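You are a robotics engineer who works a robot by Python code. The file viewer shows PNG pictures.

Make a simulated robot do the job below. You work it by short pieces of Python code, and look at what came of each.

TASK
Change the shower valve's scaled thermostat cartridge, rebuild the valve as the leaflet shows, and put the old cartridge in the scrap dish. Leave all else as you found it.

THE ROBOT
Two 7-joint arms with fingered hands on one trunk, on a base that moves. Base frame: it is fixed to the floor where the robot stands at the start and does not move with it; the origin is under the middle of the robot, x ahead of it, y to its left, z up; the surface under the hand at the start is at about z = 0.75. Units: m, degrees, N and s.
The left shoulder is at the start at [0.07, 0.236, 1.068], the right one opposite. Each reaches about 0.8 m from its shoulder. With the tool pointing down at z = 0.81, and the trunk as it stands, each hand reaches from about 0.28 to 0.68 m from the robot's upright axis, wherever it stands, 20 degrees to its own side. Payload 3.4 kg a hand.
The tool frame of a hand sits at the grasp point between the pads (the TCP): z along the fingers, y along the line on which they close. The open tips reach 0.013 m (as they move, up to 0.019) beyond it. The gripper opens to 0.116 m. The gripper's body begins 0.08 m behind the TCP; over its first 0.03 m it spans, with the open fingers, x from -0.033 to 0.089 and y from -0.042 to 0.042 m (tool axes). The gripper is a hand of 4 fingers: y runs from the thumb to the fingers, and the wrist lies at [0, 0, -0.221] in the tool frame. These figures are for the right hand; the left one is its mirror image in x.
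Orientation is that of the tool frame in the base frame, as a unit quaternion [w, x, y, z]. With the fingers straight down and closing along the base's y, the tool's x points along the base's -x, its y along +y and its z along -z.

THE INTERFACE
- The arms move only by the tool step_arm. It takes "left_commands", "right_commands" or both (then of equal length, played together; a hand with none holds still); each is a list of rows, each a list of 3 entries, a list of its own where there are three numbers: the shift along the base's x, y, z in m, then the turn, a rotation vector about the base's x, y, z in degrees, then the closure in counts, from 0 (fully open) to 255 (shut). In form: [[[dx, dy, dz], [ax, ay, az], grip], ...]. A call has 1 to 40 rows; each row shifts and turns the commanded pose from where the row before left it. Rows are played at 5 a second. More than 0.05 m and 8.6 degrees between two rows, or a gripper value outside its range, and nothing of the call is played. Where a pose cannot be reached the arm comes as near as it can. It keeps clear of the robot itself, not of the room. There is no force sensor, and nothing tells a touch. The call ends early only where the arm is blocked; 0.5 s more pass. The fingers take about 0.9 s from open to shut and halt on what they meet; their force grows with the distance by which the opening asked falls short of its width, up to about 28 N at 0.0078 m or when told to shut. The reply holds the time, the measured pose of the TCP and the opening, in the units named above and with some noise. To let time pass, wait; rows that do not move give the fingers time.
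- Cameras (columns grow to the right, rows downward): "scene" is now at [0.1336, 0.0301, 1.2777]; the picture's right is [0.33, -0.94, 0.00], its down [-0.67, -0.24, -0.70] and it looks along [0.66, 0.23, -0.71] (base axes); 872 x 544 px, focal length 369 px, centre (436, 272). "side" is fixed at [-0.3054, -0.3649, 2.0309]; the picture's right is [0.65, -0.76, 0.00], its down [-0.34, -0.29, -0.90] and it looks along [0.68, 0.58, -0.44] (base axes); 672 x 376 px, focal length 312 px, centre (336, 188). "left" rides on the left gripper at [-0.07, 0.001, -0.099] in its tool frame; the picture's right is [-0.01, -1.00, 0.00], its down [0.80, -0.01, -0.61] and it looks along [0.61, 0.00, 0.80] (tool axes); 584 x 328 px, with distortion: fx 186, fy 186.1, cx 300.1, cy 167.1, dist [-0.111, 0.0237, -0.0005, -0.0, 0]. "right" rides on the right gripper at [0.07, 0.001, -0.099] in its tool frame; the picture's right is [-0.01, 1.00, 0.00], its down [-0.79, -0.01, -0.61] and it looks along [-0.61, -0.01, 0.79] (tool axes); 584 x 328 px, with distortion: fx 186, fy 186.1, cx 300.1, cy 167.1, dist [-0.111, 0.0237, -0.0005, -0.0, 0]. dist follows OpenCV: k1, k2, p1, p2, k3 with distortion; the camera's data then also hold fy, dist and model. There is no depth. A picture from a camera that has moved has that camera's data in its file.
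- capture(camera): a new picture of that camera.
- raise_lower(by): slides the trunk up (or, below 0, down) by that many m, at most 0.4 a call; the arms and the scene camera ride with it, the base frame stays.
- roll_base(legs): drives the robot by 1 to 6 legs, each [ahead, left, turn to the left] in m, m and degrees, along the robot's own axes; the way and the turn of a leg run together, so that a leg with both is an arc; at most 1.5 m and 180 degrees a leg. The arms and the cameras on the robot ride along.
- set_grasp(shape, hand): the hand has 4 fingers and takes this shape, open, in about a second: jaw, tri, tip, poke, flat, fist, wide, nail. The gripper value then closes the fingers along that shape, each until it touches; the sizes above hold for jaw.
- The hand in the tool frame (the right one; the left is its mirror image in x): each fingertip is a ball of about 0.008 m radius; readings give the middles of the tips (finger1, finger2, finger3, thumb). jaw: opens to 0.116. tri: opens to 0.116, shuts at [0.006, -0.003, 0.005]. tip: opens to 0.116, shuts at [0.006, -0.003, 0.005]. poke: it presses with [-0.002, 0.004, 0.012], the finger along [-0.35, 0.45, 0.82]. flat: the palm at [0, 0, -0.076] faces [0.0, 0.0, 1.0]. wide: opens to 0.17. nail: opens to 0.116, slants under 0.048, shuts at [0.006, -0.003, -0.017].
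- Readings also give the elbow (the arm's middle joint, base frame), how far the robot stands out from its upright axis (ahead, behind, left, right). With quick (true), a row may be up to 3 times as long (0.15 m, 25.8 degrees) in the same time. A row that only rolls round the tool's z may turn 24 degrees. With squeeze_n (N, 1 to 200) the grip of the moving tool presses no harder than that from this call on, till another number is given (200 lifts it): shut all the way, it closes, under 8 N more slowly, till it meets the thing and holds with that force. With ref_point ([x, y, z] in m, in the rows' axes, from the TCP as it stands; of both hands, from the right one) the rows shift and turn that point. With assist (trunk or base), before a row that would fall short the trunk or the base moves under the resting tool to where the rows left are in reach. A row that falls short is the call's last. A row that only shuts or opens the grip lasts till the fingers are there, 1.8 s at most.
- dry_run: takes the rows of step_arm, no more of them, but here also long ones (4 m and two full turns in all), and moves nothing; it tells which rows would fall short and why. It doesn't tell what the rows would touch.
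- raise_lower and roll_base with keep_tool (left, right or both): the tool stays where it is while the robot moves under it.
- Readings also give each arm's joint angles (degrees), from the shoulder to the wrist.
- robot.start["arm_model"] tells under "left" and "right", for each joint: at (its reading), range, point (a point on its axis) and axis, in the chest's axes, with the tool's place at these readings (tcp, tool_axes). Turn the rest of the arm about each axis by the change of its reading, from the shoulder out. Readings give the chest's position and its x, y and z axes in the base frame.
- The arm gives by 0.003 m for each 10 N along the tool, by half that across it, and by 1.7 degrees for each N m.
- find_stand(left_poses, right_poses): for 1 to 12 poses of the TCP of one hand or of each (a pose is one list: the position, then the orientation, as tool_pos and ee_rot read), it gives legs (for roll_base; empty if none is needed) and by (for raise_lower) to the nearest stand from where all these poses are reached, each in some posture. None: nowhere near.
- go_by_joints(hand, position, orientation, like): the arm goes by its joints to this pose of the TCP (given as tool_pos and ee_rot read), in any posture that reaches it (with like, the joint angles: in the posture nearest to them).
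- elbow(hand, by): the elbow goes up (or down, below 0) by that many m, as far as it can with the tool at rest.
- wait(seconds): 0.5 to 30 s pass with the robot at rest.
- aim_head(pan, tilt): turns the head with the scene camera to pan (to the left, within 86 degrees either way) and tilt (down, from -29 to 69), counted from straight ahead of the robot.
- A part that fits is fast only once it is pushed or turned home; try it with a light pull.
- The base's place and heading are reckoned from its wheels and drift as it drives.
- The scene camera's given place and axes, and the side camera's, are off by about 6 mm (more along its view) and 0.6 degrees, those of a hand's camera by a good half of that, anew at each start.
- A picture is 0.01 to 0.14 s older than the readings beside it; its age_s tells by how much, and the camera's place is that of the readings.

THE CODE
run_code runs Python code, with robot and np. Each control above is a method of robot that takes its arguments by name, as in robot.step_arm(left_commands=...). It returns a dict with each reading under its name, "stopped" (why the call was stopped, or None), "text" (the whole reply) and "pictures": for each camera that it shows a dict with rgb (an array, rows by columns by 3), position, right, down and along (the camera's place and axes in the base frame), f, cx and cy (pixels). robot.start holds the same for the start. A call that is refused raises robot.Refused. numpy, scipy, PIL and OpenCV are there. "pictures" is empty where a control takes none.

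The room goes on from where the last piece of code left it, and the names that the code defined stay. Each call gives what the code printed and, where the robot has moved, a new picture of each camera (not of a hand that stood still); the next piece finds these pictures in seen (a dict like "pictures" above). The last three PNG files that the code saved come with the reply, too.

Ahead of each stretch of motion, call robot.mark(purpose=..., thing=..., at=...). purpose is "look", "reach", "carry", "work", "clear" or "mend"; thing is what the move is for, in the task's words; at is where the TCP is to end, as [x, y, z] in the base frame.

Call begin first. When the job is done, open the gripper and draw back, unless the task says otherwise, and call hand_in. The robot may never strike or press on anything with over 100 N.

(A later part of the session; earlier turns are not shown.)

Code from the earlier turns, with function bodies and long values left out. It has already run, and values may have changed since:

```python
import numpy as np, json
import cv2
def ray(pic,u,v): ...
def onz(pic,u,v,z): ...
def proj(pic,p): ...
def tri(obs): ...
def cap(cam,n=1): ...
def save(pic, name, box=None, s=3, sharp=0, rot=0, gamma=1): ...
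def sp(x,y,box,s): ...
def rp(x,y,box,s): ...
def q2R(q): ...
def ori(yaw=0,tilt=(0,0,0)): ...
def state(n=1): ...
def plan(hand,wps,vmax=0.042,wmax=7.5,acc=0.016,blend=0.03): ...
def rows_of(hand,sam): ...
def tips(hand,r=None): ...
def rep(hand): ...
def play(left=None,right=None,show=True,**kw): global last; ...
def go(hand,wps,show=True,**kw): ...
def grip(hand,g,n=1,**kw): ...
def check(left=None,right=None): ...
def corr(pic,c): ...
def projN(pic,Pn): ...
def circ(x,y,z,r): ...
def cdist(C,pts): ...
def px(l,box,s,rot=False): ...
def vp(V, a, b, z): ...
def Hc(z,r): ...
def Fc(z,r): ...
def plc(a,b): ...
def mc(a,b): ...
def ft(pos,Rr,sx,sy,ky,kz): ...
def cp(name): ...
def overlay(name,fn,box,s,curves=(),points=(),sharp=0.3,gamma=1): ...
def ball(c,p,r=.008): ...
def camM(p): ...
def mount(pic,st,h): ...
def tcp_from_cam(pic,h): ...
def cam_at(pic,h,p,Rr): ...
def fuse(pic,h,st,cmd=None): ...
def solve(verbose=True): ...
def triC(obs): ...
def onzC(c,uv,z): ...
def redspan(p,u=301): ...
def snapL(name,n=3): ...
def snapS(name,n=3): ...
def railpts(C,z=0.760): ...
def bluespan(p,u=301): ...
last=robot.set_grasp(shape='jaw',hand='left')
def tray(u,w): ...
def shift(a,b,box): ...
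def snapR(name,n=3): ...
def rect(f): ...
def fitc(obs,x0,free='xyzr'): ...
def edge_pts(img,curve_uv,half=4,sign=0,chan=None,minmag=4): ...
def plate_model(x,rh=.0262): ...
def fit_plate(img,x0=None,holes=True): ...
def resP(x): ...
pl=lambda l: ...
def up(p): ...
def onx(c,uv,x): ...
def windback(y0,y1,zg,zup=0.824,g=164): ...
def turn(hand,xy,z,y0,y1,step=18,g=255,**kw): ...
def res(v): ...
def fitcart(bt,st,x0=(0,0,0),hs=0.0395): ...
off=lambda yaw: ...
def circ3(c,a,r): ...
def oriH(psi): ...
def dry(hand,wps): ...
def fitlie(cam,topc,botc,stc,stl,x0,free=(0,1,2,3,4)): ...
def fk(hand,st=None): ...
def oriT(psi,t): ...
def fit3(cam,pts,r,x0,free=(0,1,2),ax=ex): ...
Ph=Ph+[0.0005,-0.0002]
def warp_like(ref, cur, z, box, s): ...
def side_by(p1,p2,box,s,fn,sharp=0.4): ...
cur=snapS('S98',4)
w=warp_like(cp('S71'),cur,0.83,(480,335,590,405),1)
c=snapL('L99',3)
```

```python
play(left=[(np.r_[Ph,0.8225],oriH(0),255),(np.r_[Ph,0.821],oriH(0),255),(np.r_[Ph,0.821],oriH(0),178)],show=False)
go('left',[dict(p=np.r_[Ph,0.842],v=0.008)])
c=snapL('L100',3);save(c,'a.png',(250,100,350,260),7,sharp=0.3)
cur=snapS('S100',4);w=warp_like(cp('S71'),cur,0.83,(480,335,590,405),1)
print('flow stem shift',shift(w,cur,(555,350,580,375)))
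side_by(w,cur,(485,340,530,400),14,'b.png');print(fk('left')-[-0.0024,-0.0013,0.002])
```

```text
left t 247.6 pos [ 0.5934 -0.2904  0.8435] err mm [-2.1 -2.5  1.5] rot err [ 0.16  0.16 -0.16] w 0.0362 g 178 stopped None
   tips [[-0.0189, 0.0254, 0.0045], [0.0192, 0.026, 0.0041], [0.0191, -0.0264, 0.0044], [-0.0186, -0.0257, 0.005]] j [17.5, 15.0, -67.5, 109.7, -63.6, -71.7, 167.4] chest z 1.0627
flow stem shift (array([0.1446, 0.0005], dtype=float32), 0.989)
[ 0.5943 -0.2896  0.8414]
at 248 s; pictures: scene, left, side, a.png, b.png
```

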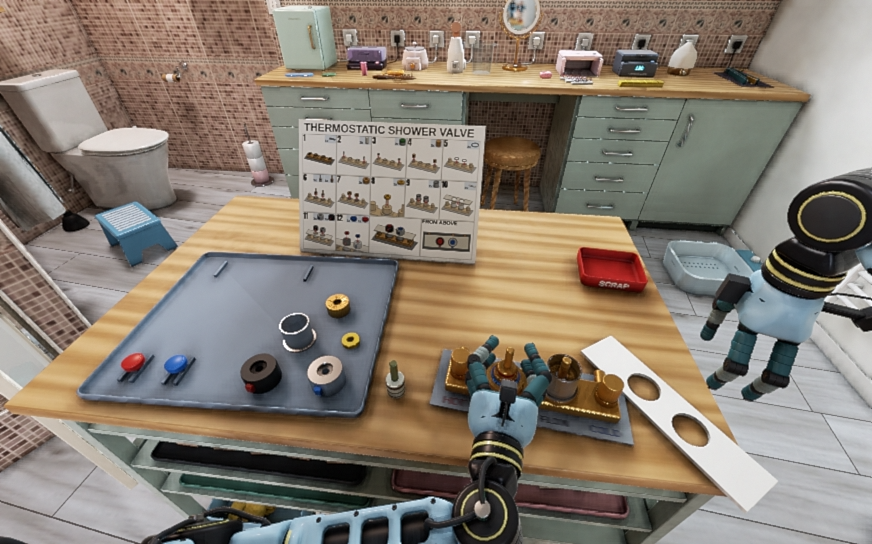

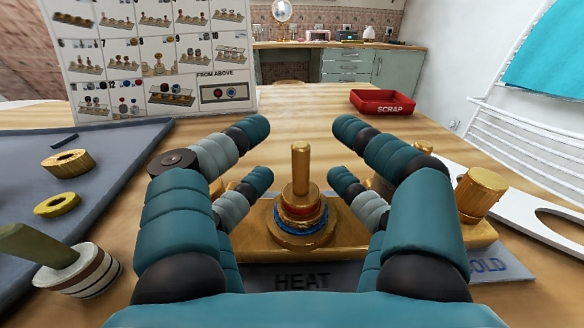

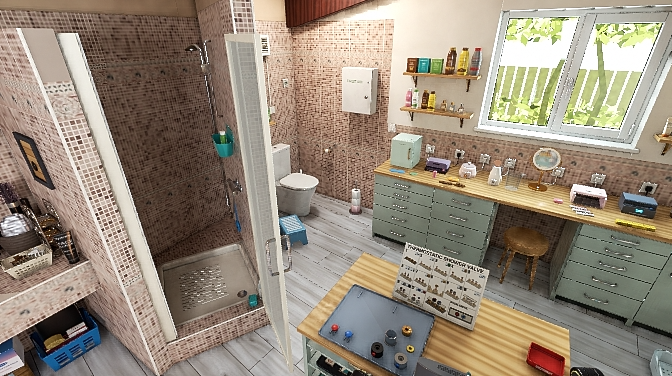

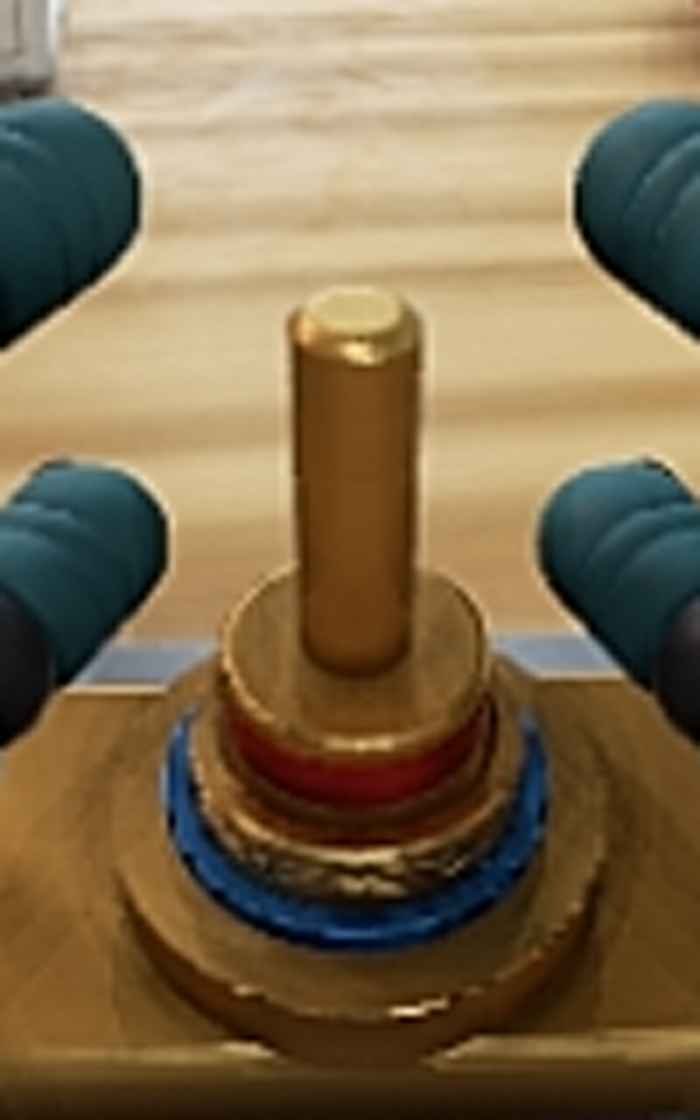

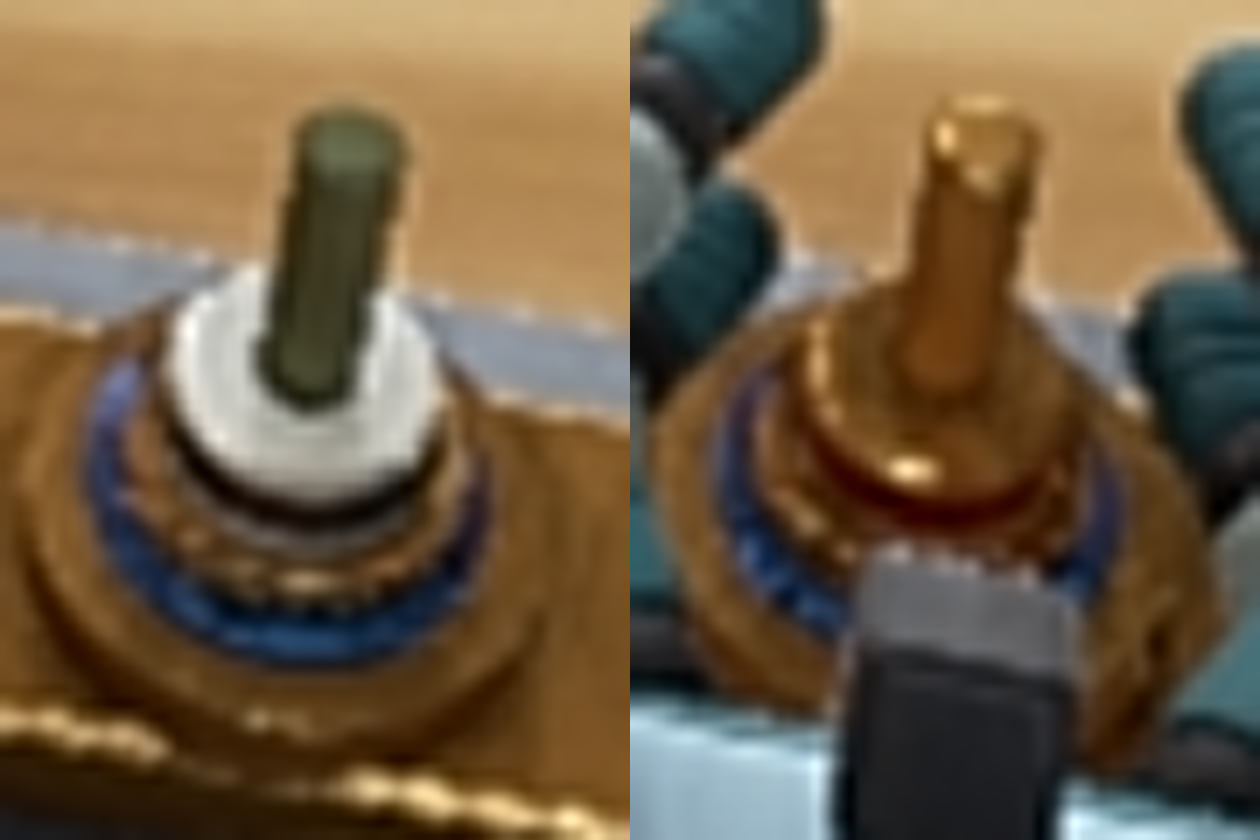

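```python
Ph2=Ph+[0.001,0]
play(left=[(np.r_[Ph2,0.8415],oriH(0),215),(np.r_[Ph2,0.8415],oriH(0),255)],show=True)
c0=snapL('L101',2)
go('left',[dict(p=np.r_[Ph2,0.830],v=0.003)])
c=snapL('L102',3);side_by(c0,c,(255,100,345,260),7,'a.png');print(fk('left')-[-0.0024,-0.0013,0.002])
cur=snapS('S102',4);w=warp_like(cp('S100'),cur,0.83,(480,335,590,405),1)
side_by(w,cur,(485,340,530,400),14,'b.png')
```

```text
left t 249.6 pos [ 0.596  -0.2904  0.8424] err mm [-0.5 -2.5  0.9] rot err [ 0.24  0.16 -0.08] w 0.0021 g 255 stopped None
   tips [[-0.0186, 0.0059, 0.0041], [0.0186, 0.0132, 0.0038], [0.0188, -0.0104, 0.005], [-0.0194, -0.0053, 0.0037]] j [17.5, 14.9, -67.5, 109.4, -63.7, -71.6, 167.6] chest z 1.0627
left t 250.9 pos [ 0.5947 -0.2913  0.8371] err mm [-1.8 -3.4  7.1] rot err [ 0.08 -0.57  0.24] w 0.0022 g 255 stopped None
   tips [[-0.0186, 0.0059, 0.0041], [0.0194, 0.0114, 0.0038], [0.0188, -0.0104, 0.005], [-0.0194, -0.0053, 0.0037]] j [17.3, 15.0, -67.6, 108.0, -65.1, -70.8, 169.5] chest z 1.0634
[ 0.5953 -0.2908  0.8365]
at 251 s; pictures: scene, left, side, a.png, b.png
```

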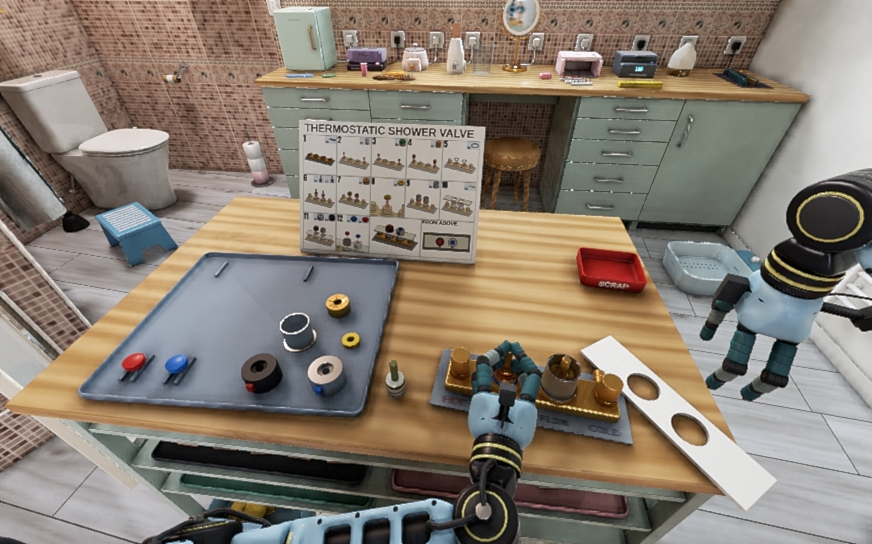

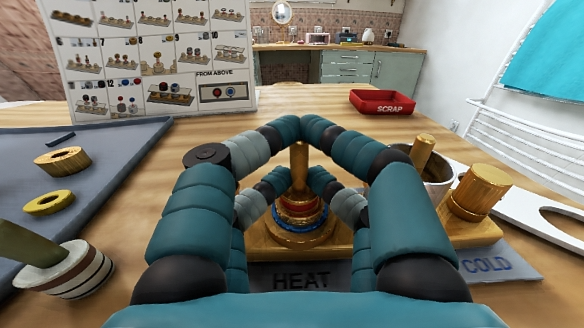

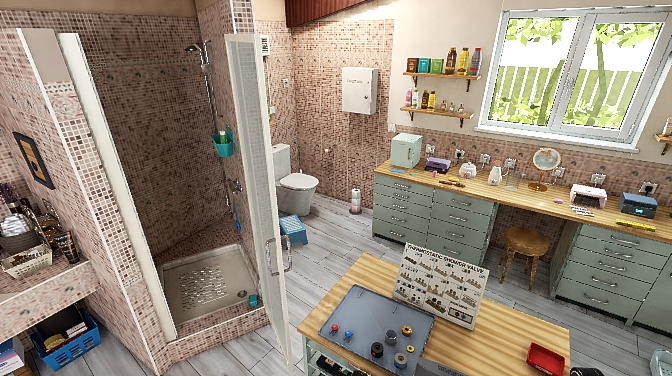

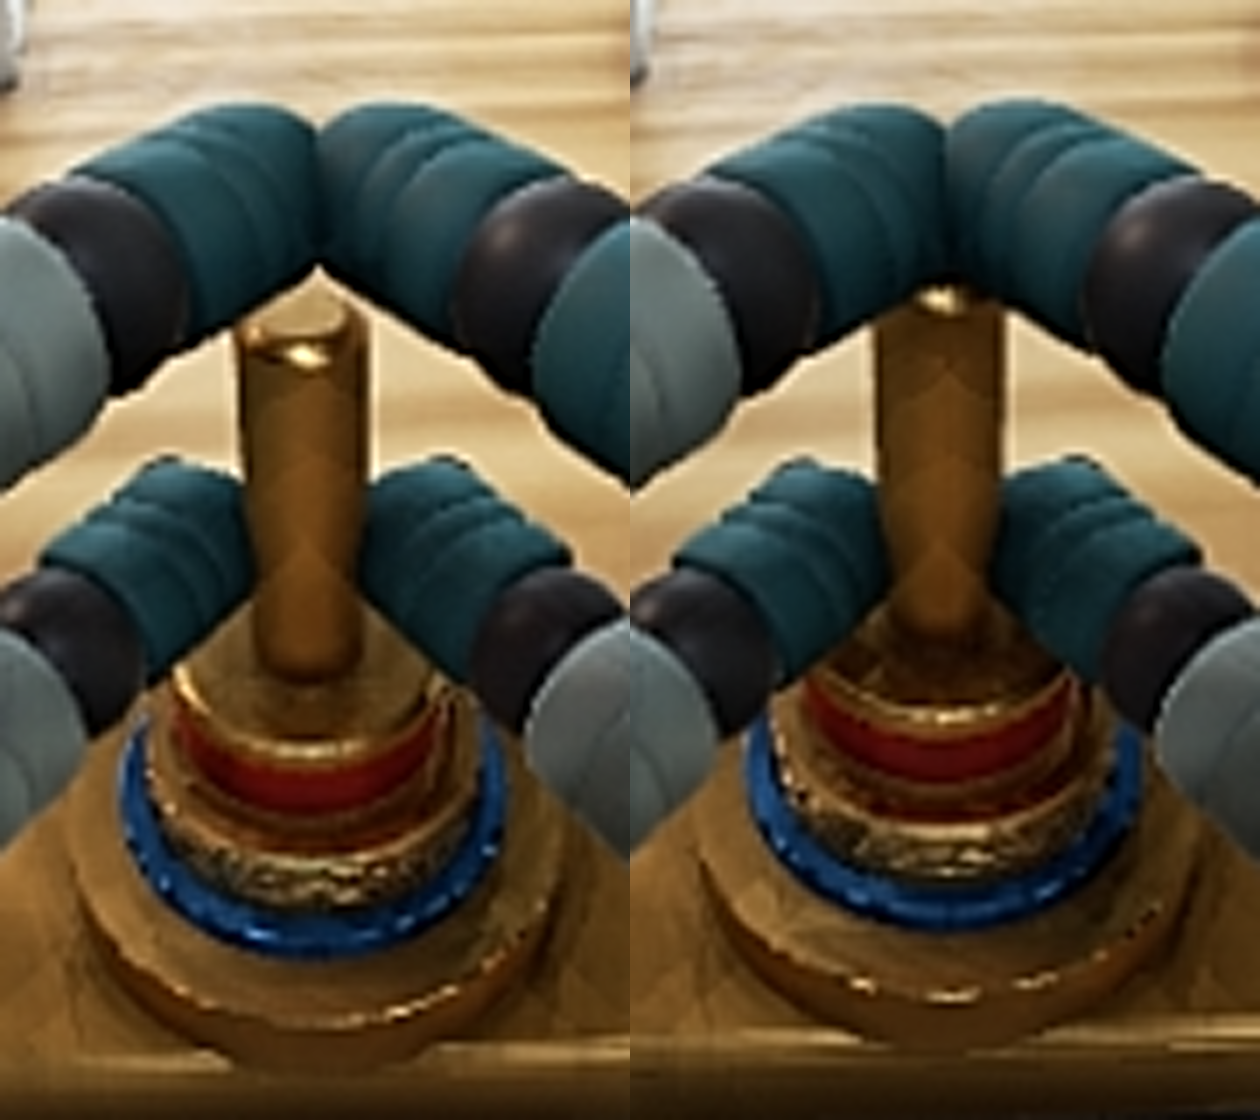

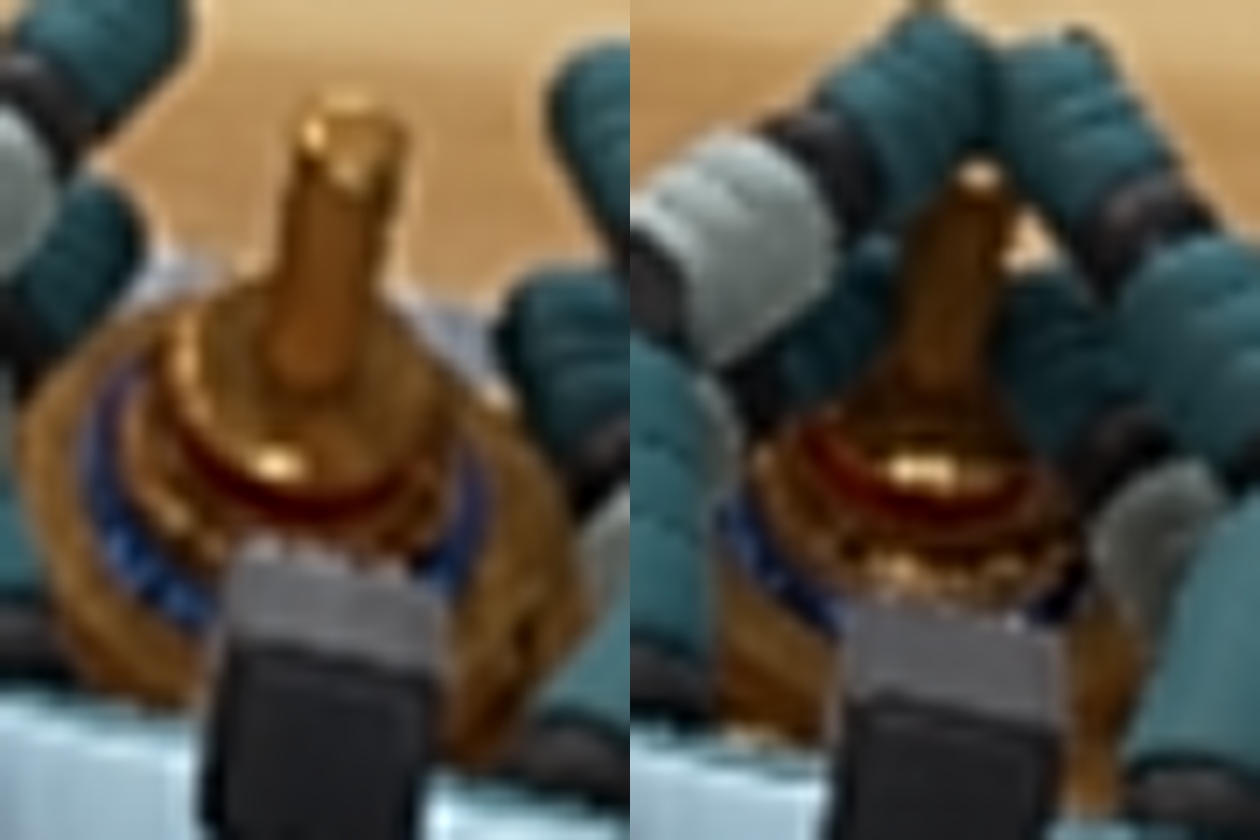

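```python
go('left',[dict(p=np.r_[Ph2,0.8395],v=0.003)])
c=snapL('L103',3);side_by(cp('L102'),c,(255,130,345,260),7,'a.png');print(fk('left')-[-0.0024,-0.0013,0.002])
def prof(name,u0=296,u1=305,v0=170,v1=260):
    a=cp(name)['rgb'][v0:v1,u0:u1].astype(float).mean(1)
    red=a[:,0]/(a[:,1]+a[:,2]+10);blue=a[:,2]/(a[:,0]+10);v=np.arange(v0,v1)
    return v,red,blue
import matplotlib;matplotlib.use('Agg')
```

```text
left t 252.2 pos [ 0.595  -0.2912  0.8399] err mm [-1.5 -3.3  0.4] rot err [ 0.16  0.16 -0.  ] w 0.0022 g 255 stopped None
   tips [[-0.0186, 0.0059, 0.0041], [0.0194, 0.0114, 0.0038], [0.0188, -0.0104, 0.005], [-0.0194, -0.0053, 0.0037]] j [17.1, 14.8, -67.2, 109.1, -64.1, -71.2, 167.8] chest z 1.063
[ 0.596  -0.2903  0.8388]
Traceback (most recent call last):
  File "code118", line 7, in <module>
    import matplotlib;matplotlib.use('Agg')
    ^^^^^^^^^^^^^^^^^
ModuleNotFoundError: No module named 'matplotlib'
at 252 s; pictures: scene, left, side, a.png
```

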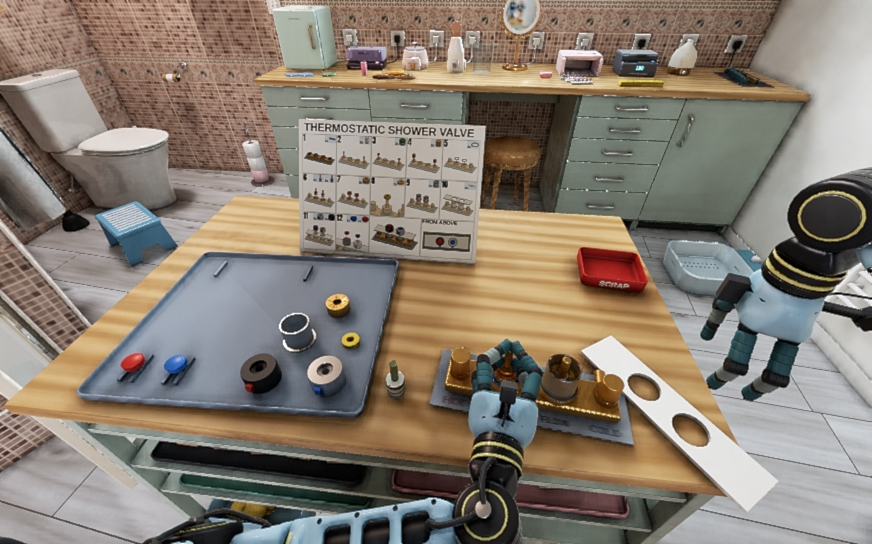

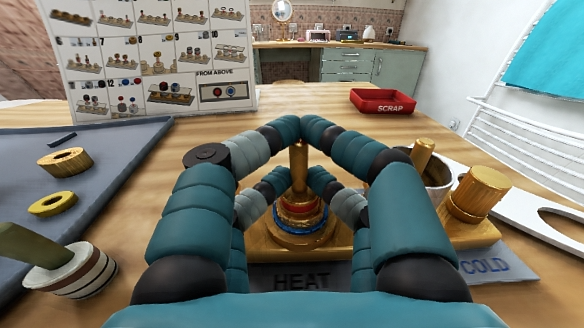

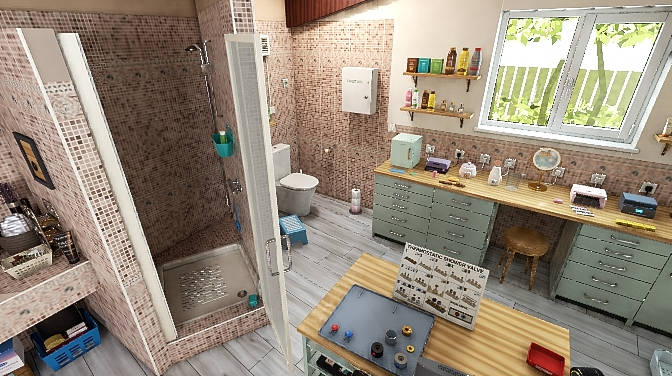

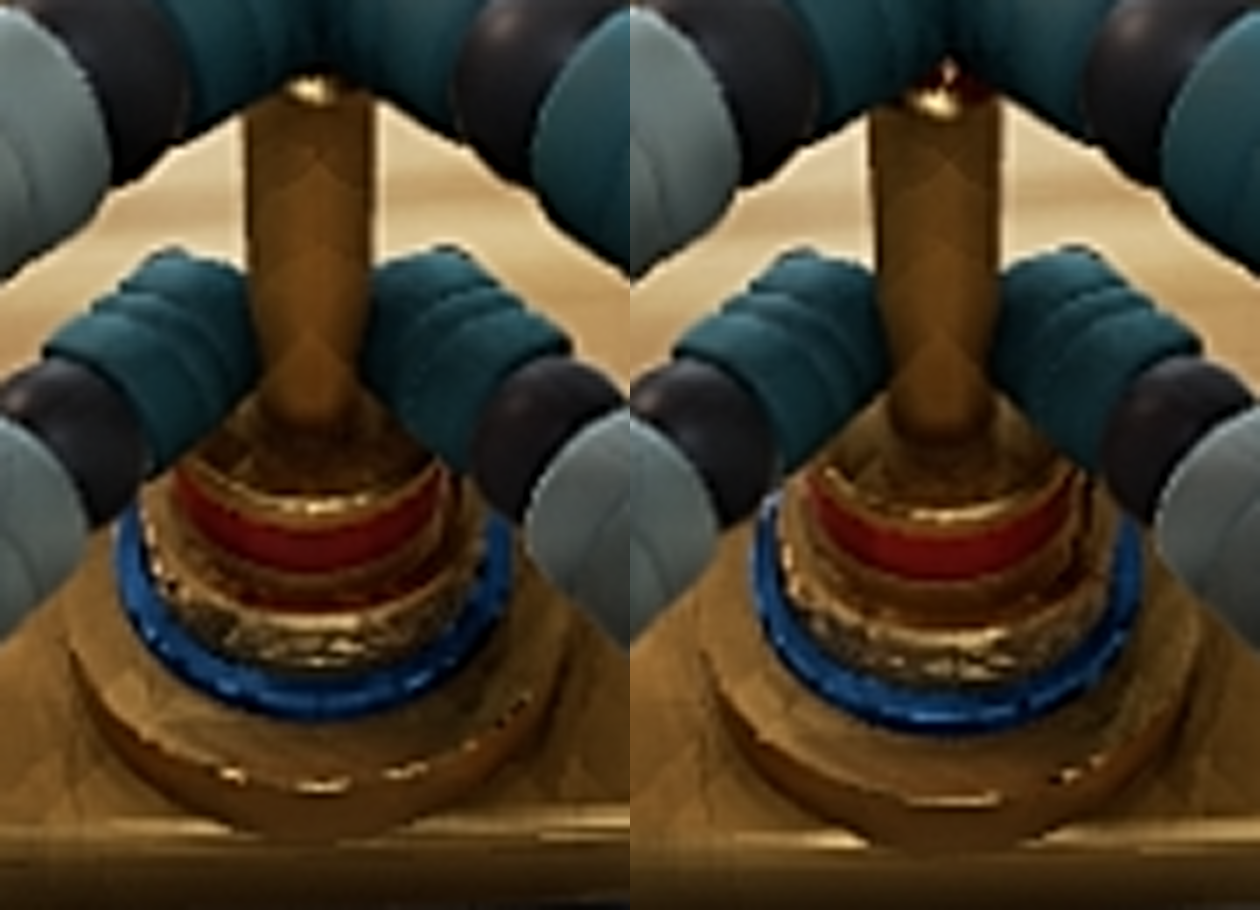

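```python
go('left',[dict(p=np.r_[Ph2,0.829],v=0.004)],show=True)
c=snapL('L104',2)
robot.mark(purpose='clear',thing='new cartridge',at=[0.59,-0.288,0.88])
play(left=[(np.r_[Ph2,0.833],oriH(0),255),(np.r_[Ph2,0.836],oriH(0),255),(np.r_[Ph2,0.836],oriH(0),178)],show=False)
c=snapL('L105',3);side_by(cp('L104'),c,(255,130,345,260),7,'a.png')
wps=[dict(p=[0.592,-0.288,0.885],R=oriT(-2,88),v=0.02,b=0.015),dict(p=[0.645,-0.17,0.895],R=oriT(-15,48),b=0.04,g=160),dict(p=[0.693,0.046,0.85],R=ori(2),b=0.025,g=155),dict(p=[0.693,0.046,0.795],R=ori(2),v=0.025)]
sam=plan('left',wps);print(len(sam));r=robot.dry_run(left_commands=rows_of('left',sam));print(r['text'])
```

```text
left t 253.1 pos [ 0.5944 -0.2912  0.8369] err mm [-2.1 -3.3  7.9] rot err [ 0.16 -0.49 -0.  ] w 0.0022 g 255 stopped None
   tips [[-0.0186, 0.0059, 0.0041], [0.0194, 0.0114, 0.0038], [0.0188, -0.0104, 0.005], [-0.0194, -0.0053, 0.0037]] j [17.0, 14.7, -67.3, 107.7, -65.3, -70.6, 169.4] chest z 1.0639
19
every row is in reach
left fingertips at the last pose, as now bent (base frame): [[0.71, 0.07, 0.79], [0.672, 0.069, 0.79], [0.674, 0.017, 0.79], [0.712, 0.019, 0.79]]
at 255 s; pictures: scene, left, side, a.png
```

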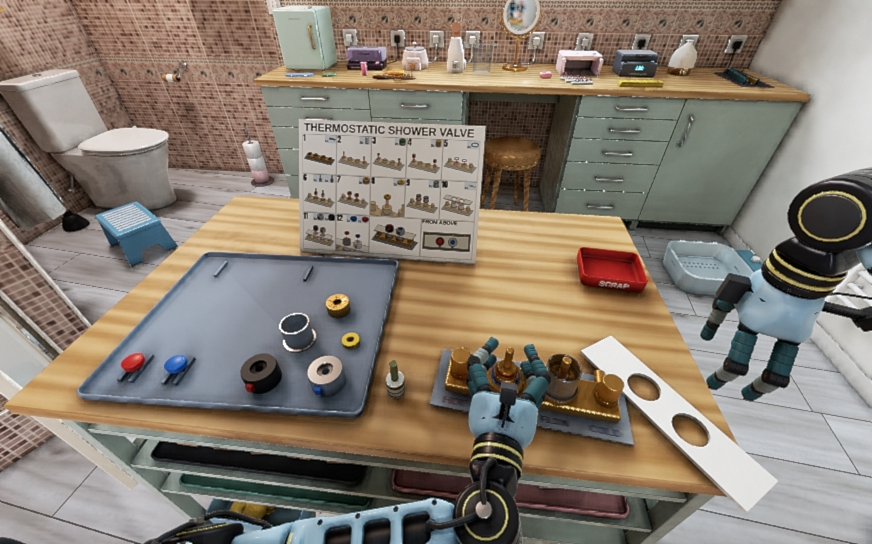

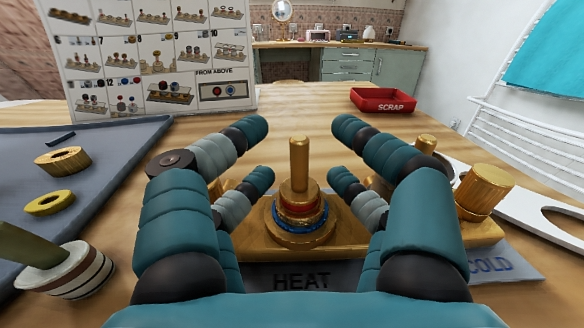

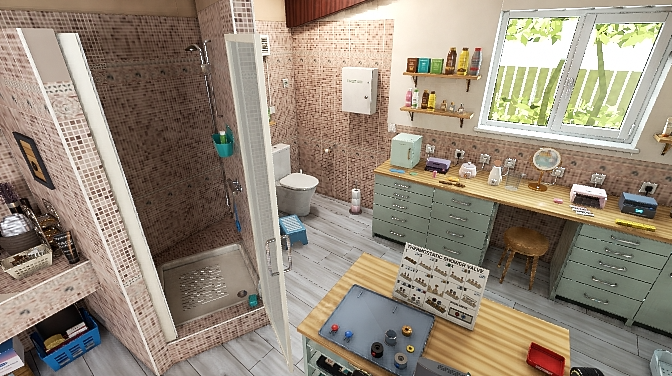

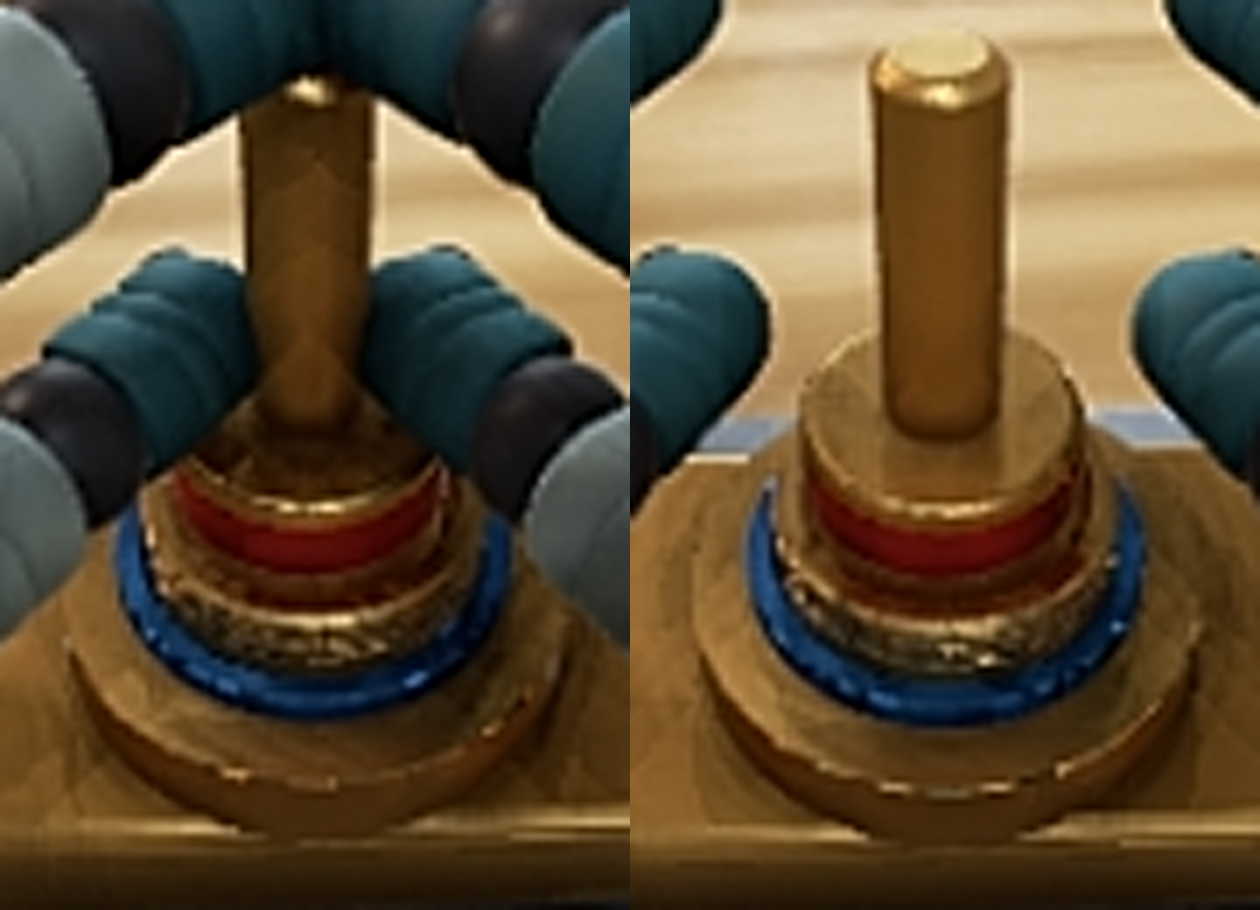

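```python
c=cp('L105')
overlay('L105','a.png',(280,120,450,170),7,curves=[circ(0.5989,-0.2901,0.848,0.0042),circ(0.6016,-0.370,0.848,0.0042)])
c=cp('L100')
overlay('L100','b.png',(260,125,340,255),8,curves=[circ(0.5989,-0.2901,0.848,0.0042),circ(0.5989,-0.2901,0.808,0.0145),circ(0.5989,-0.2901,0.7872,0.0222)])
save(cp('L105'),'c.png',(280,120,450,170),7,sharp=0.4)
```

```text
at 255 s; pictures: a.png, b.png, c.png
```

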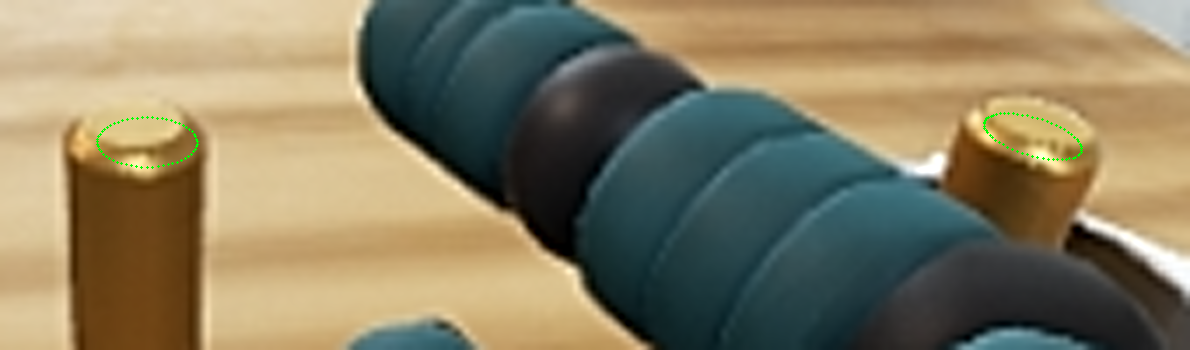

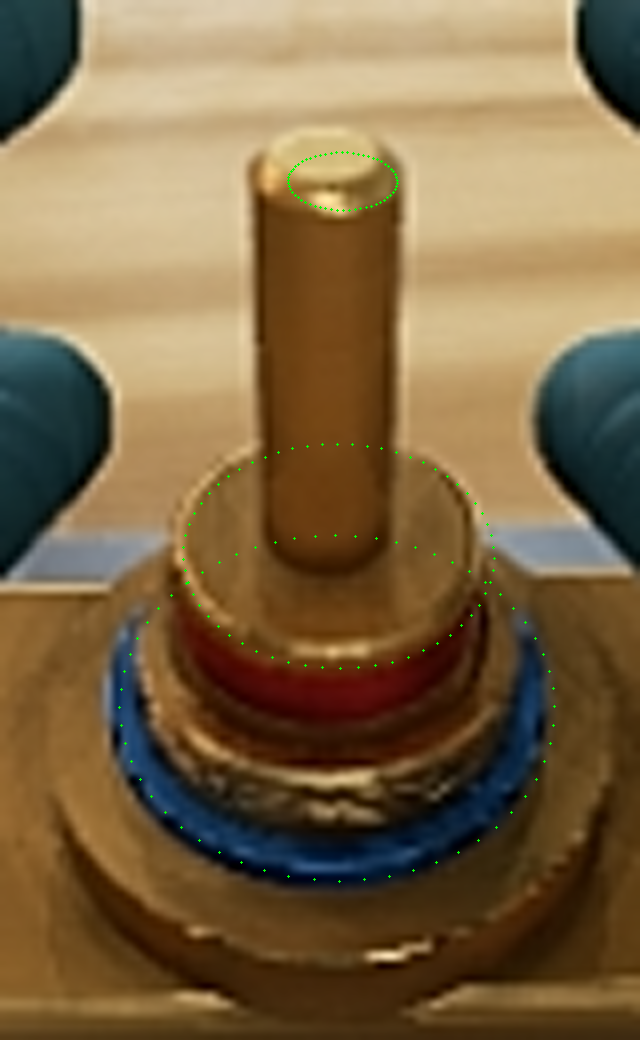

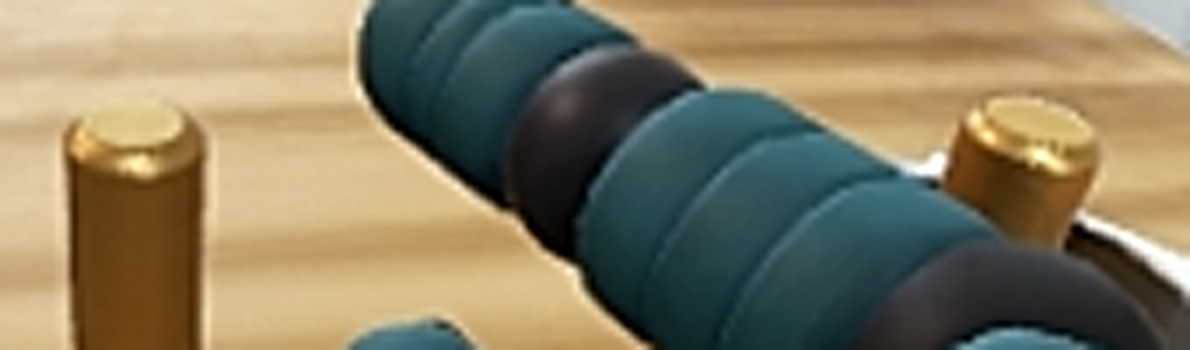

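```python
robot.mark(purpose='reach',thing='cartridge nut',at=[0.693,0.046,0.776])
play(left=sam)
c=snapL('L106',3)
overlay('L106','a.png',(220,60,380,220),6,curves=[circ(0.6925,0.045,0.7785,0.0217),circ(0.6925,0.045,0.7557,0.0217)])
cur=snapS('S106',5);w=warp_like(cp('S71'),cur,0.82,(480,335,590,405),1)
print('flow stem shift',shift(w,cur,(555,350,580,375)))
side_by(w,cur,(485,340,530,400),14,'b.png')
```

```text
left t 259.6 pos [0.691  0.0433 0.7944] err mm [-2.  -2.7 -0.6] rot err [ 0.11  0.   -0.17] w 0.0441 g 155 stopped None
   tips [[-0.0192, 0.03, 0.0052], [0.0186, 0.03, 0.005], [0.0189, -0.0303, 0.0047], [-0.0193, -0.0298, 0.0051]] j [57.4, 29.3, -30.7, 60.4, 43.1, -106.2, 100.3] chest z 1.0631
flow stem shift (array([ 0.1475, -0.001 ], dtype=float32), 0.989)
at 260 s; pictures: scene, left, side, a.png, b.png
```

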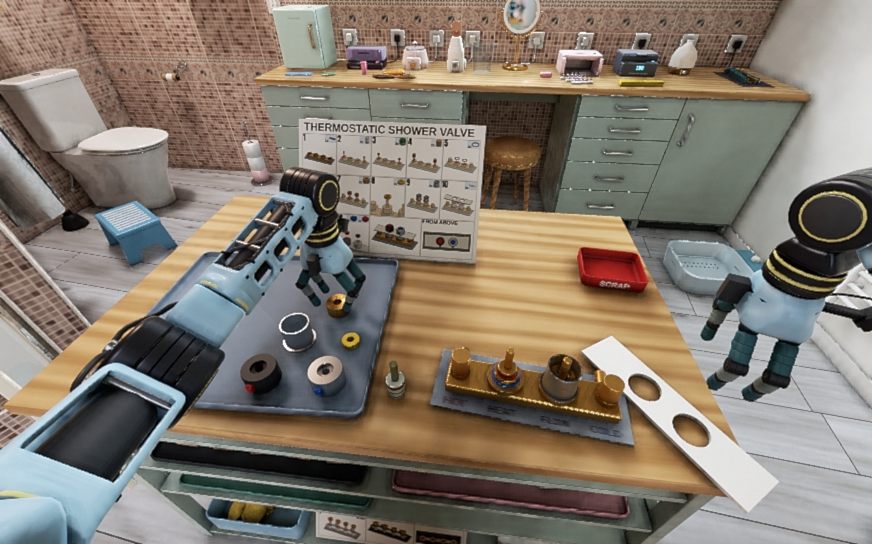

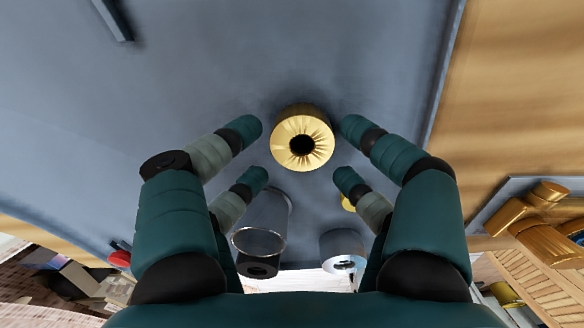

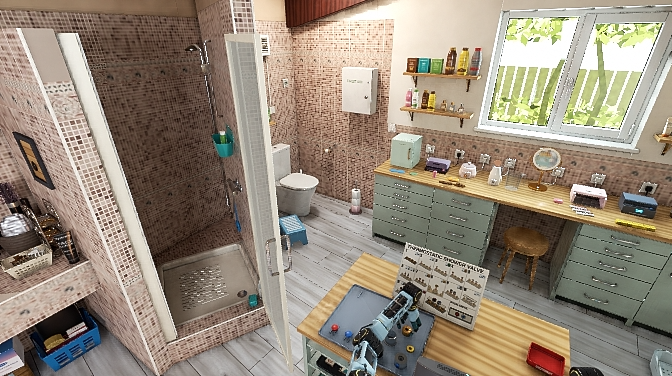

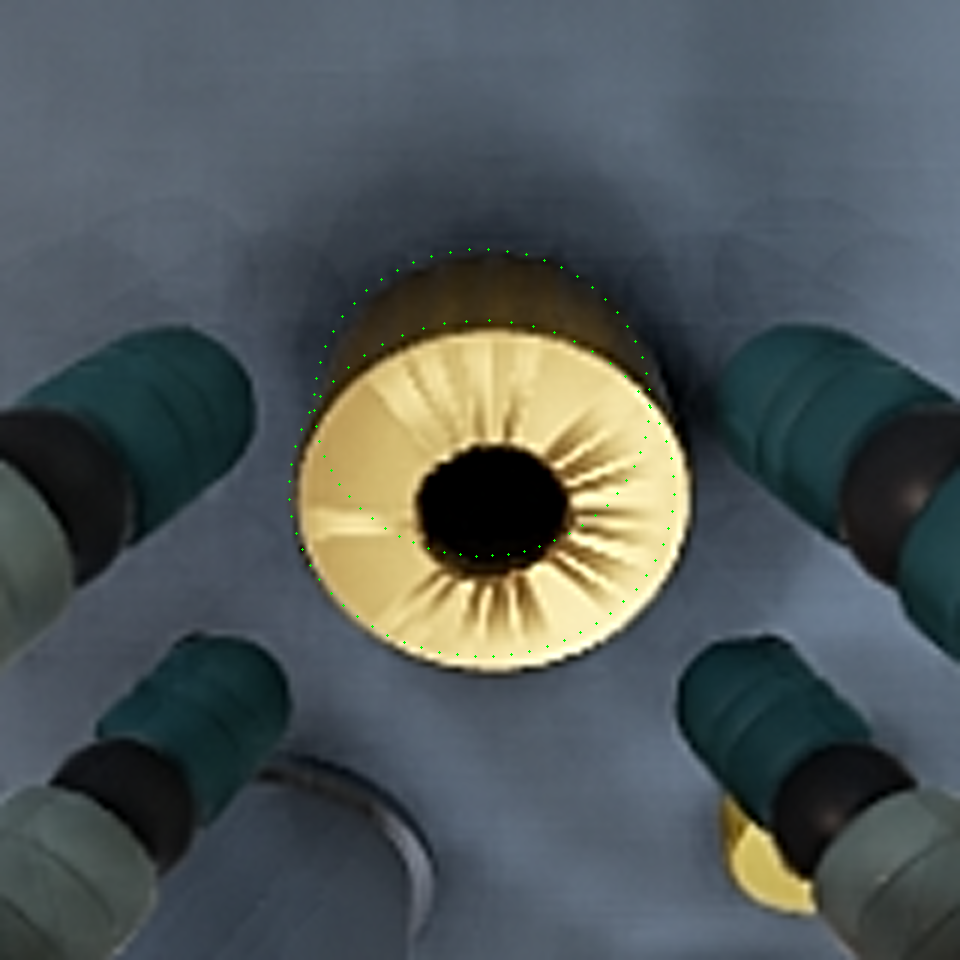

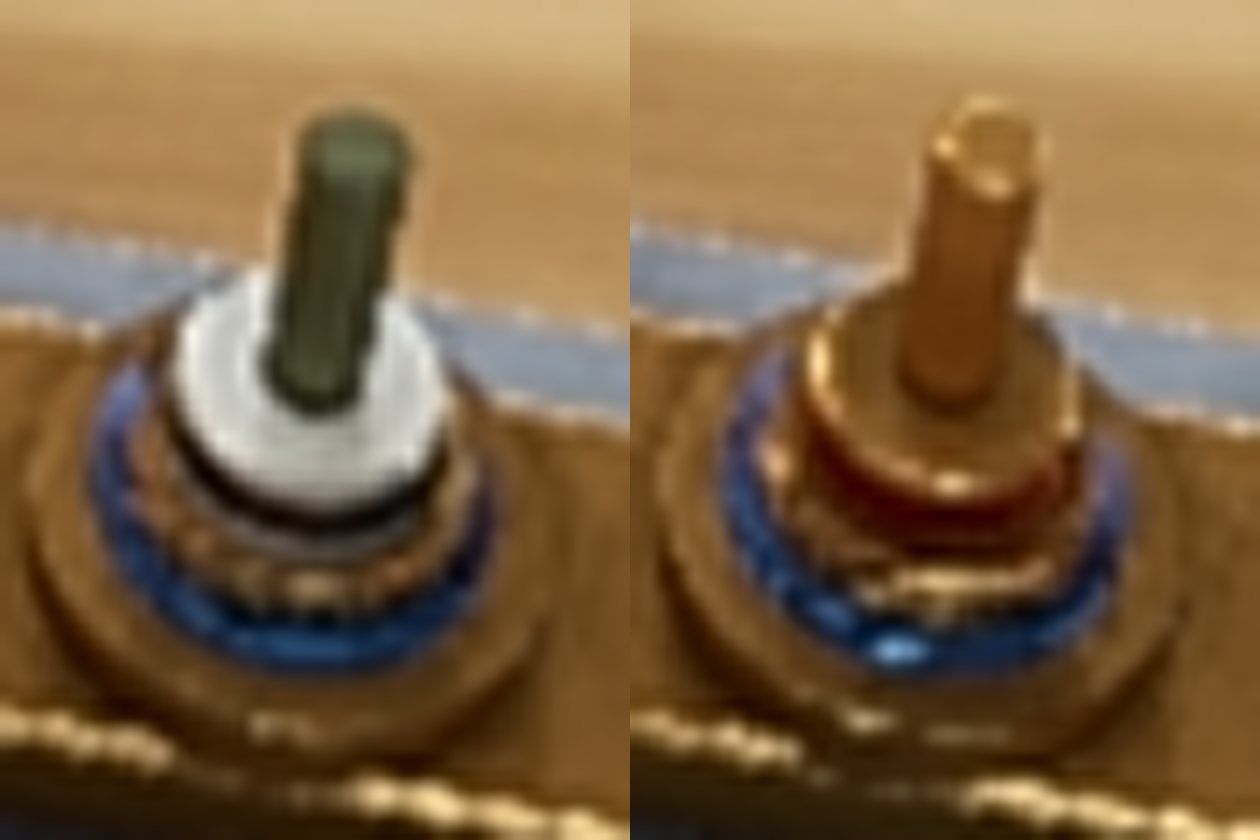

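```python
print(last['left_elbow'])
go('left',[dict(p=[0.693,0.0453,0.7755],v=0.012,g=168)],show=False)
grip('left',255,squeeze_n=14)
c=snapL('L107',3);side_by(cp('L72'),c,(255,105,350,200),6,'a.png')
wps=[dict(p=[0.693,0.0453,0.80],v=0.02,b=0.01),dict(p=[0.675,0.0,0.885],b=0.04),dict(p=[0.5992,-0.2885,0.895],b=0.012),dict(p=[0.5992,-0.2885,0.876],v=0.01)]
sam=plan('left',wps,acc=0.012);print(len(sam));r=robot.dry_run(left_commands=rows_of('left',sam));print(r['text'])
```

```text
[0.3936, 0.0701, 0.9534]
left t 262.0 pos [0.6909 0.0425 0.7739] err mm [-2.1 -2.8 -1.6] rot err [ 0.11  0.   -0.17] w 0.0217 g 255 stopped None
   tips [[-0.0197, 0.0214, 0.0052], [0.0194, 0.0213, 0.0055], [0.0185, -0.0171, 0.0048], [-0.0189, -0.0185, 0.005]] j [55.7, 28.8, -30.9, 59.7, 42.6, -104.0, 100.2] chest z 1.0631
15
every row is in reach
left fingertips at the last pose, as now bent (base frame): [[0.616, -0.269, 0.871], [0.578, -0.271, 0.871], [0.58, -0.31, 0.872], [0.618, -0.308, 0.871]]
at 262 s; pictures: scene, left, side, a.png
```

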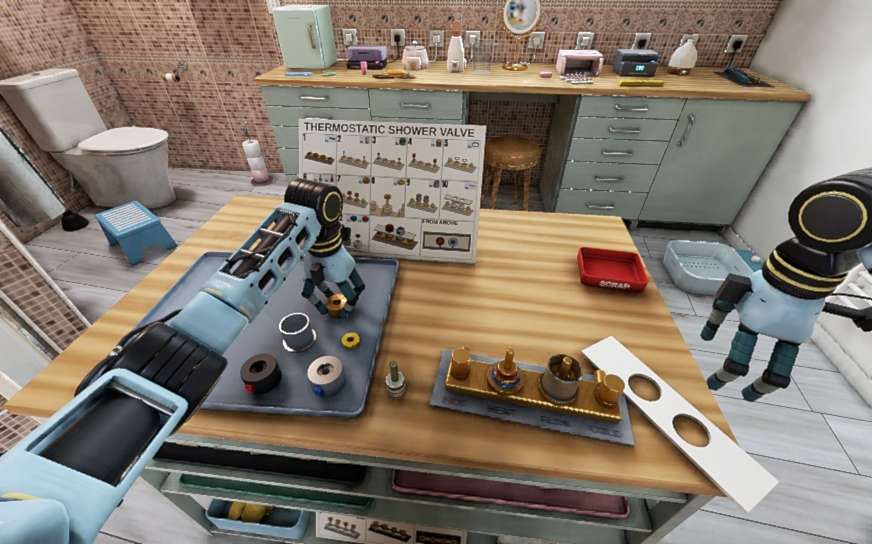

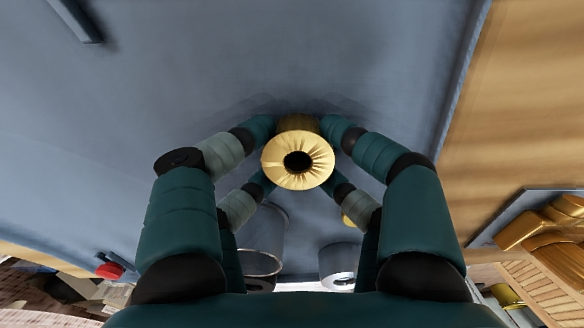

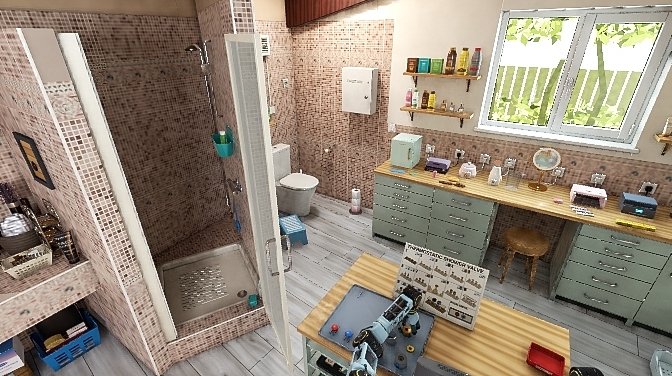

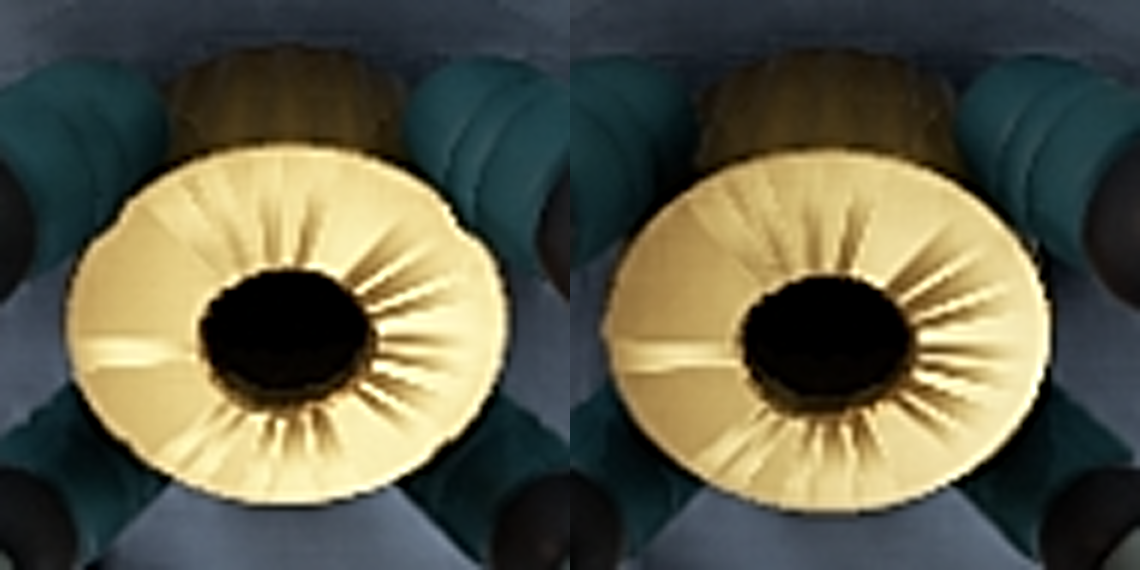

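```python
robot.mark(purpose='carry',thing='cartridge nut',at=[0.5992,-0.2885,0.815])
play(left=sam)
print(fk('left')-[-0.0024,-0.0013,0.002],last['left_elbow'])
c=snapL('L108',3);save(c,'a.png',(240,70,360,200),8,sharp=0.3)
s=snapS('S108',3);save(s,'b.png',(465,300,565,410),9,sharp=0.4)
```

```text
left t 266.2 pos [ 0.5981 -0.2914  0.8764] err mm [-1.1 -2.9  0.4] rot err [ 0.11  0.   -0.17] w 0.0212 g 255 stopped None
   tips [[-0.0197, 0.0214, 0.0052], [0.0184, 0.0202, 0.0053], [0.0185, -0.017, 0.005], [-0.0188, -0.0167, 0.0036]] j [81.8, 9.5, -72.4, 77.5, 78.1, -103.8, 157.0] chest z 1.0639
[ 0.5971 -0.2911  0.8768] [0.4421, -0.0324, 1.0323]
at 266 s; pictures: scene, left, side, a.png, b.png
```

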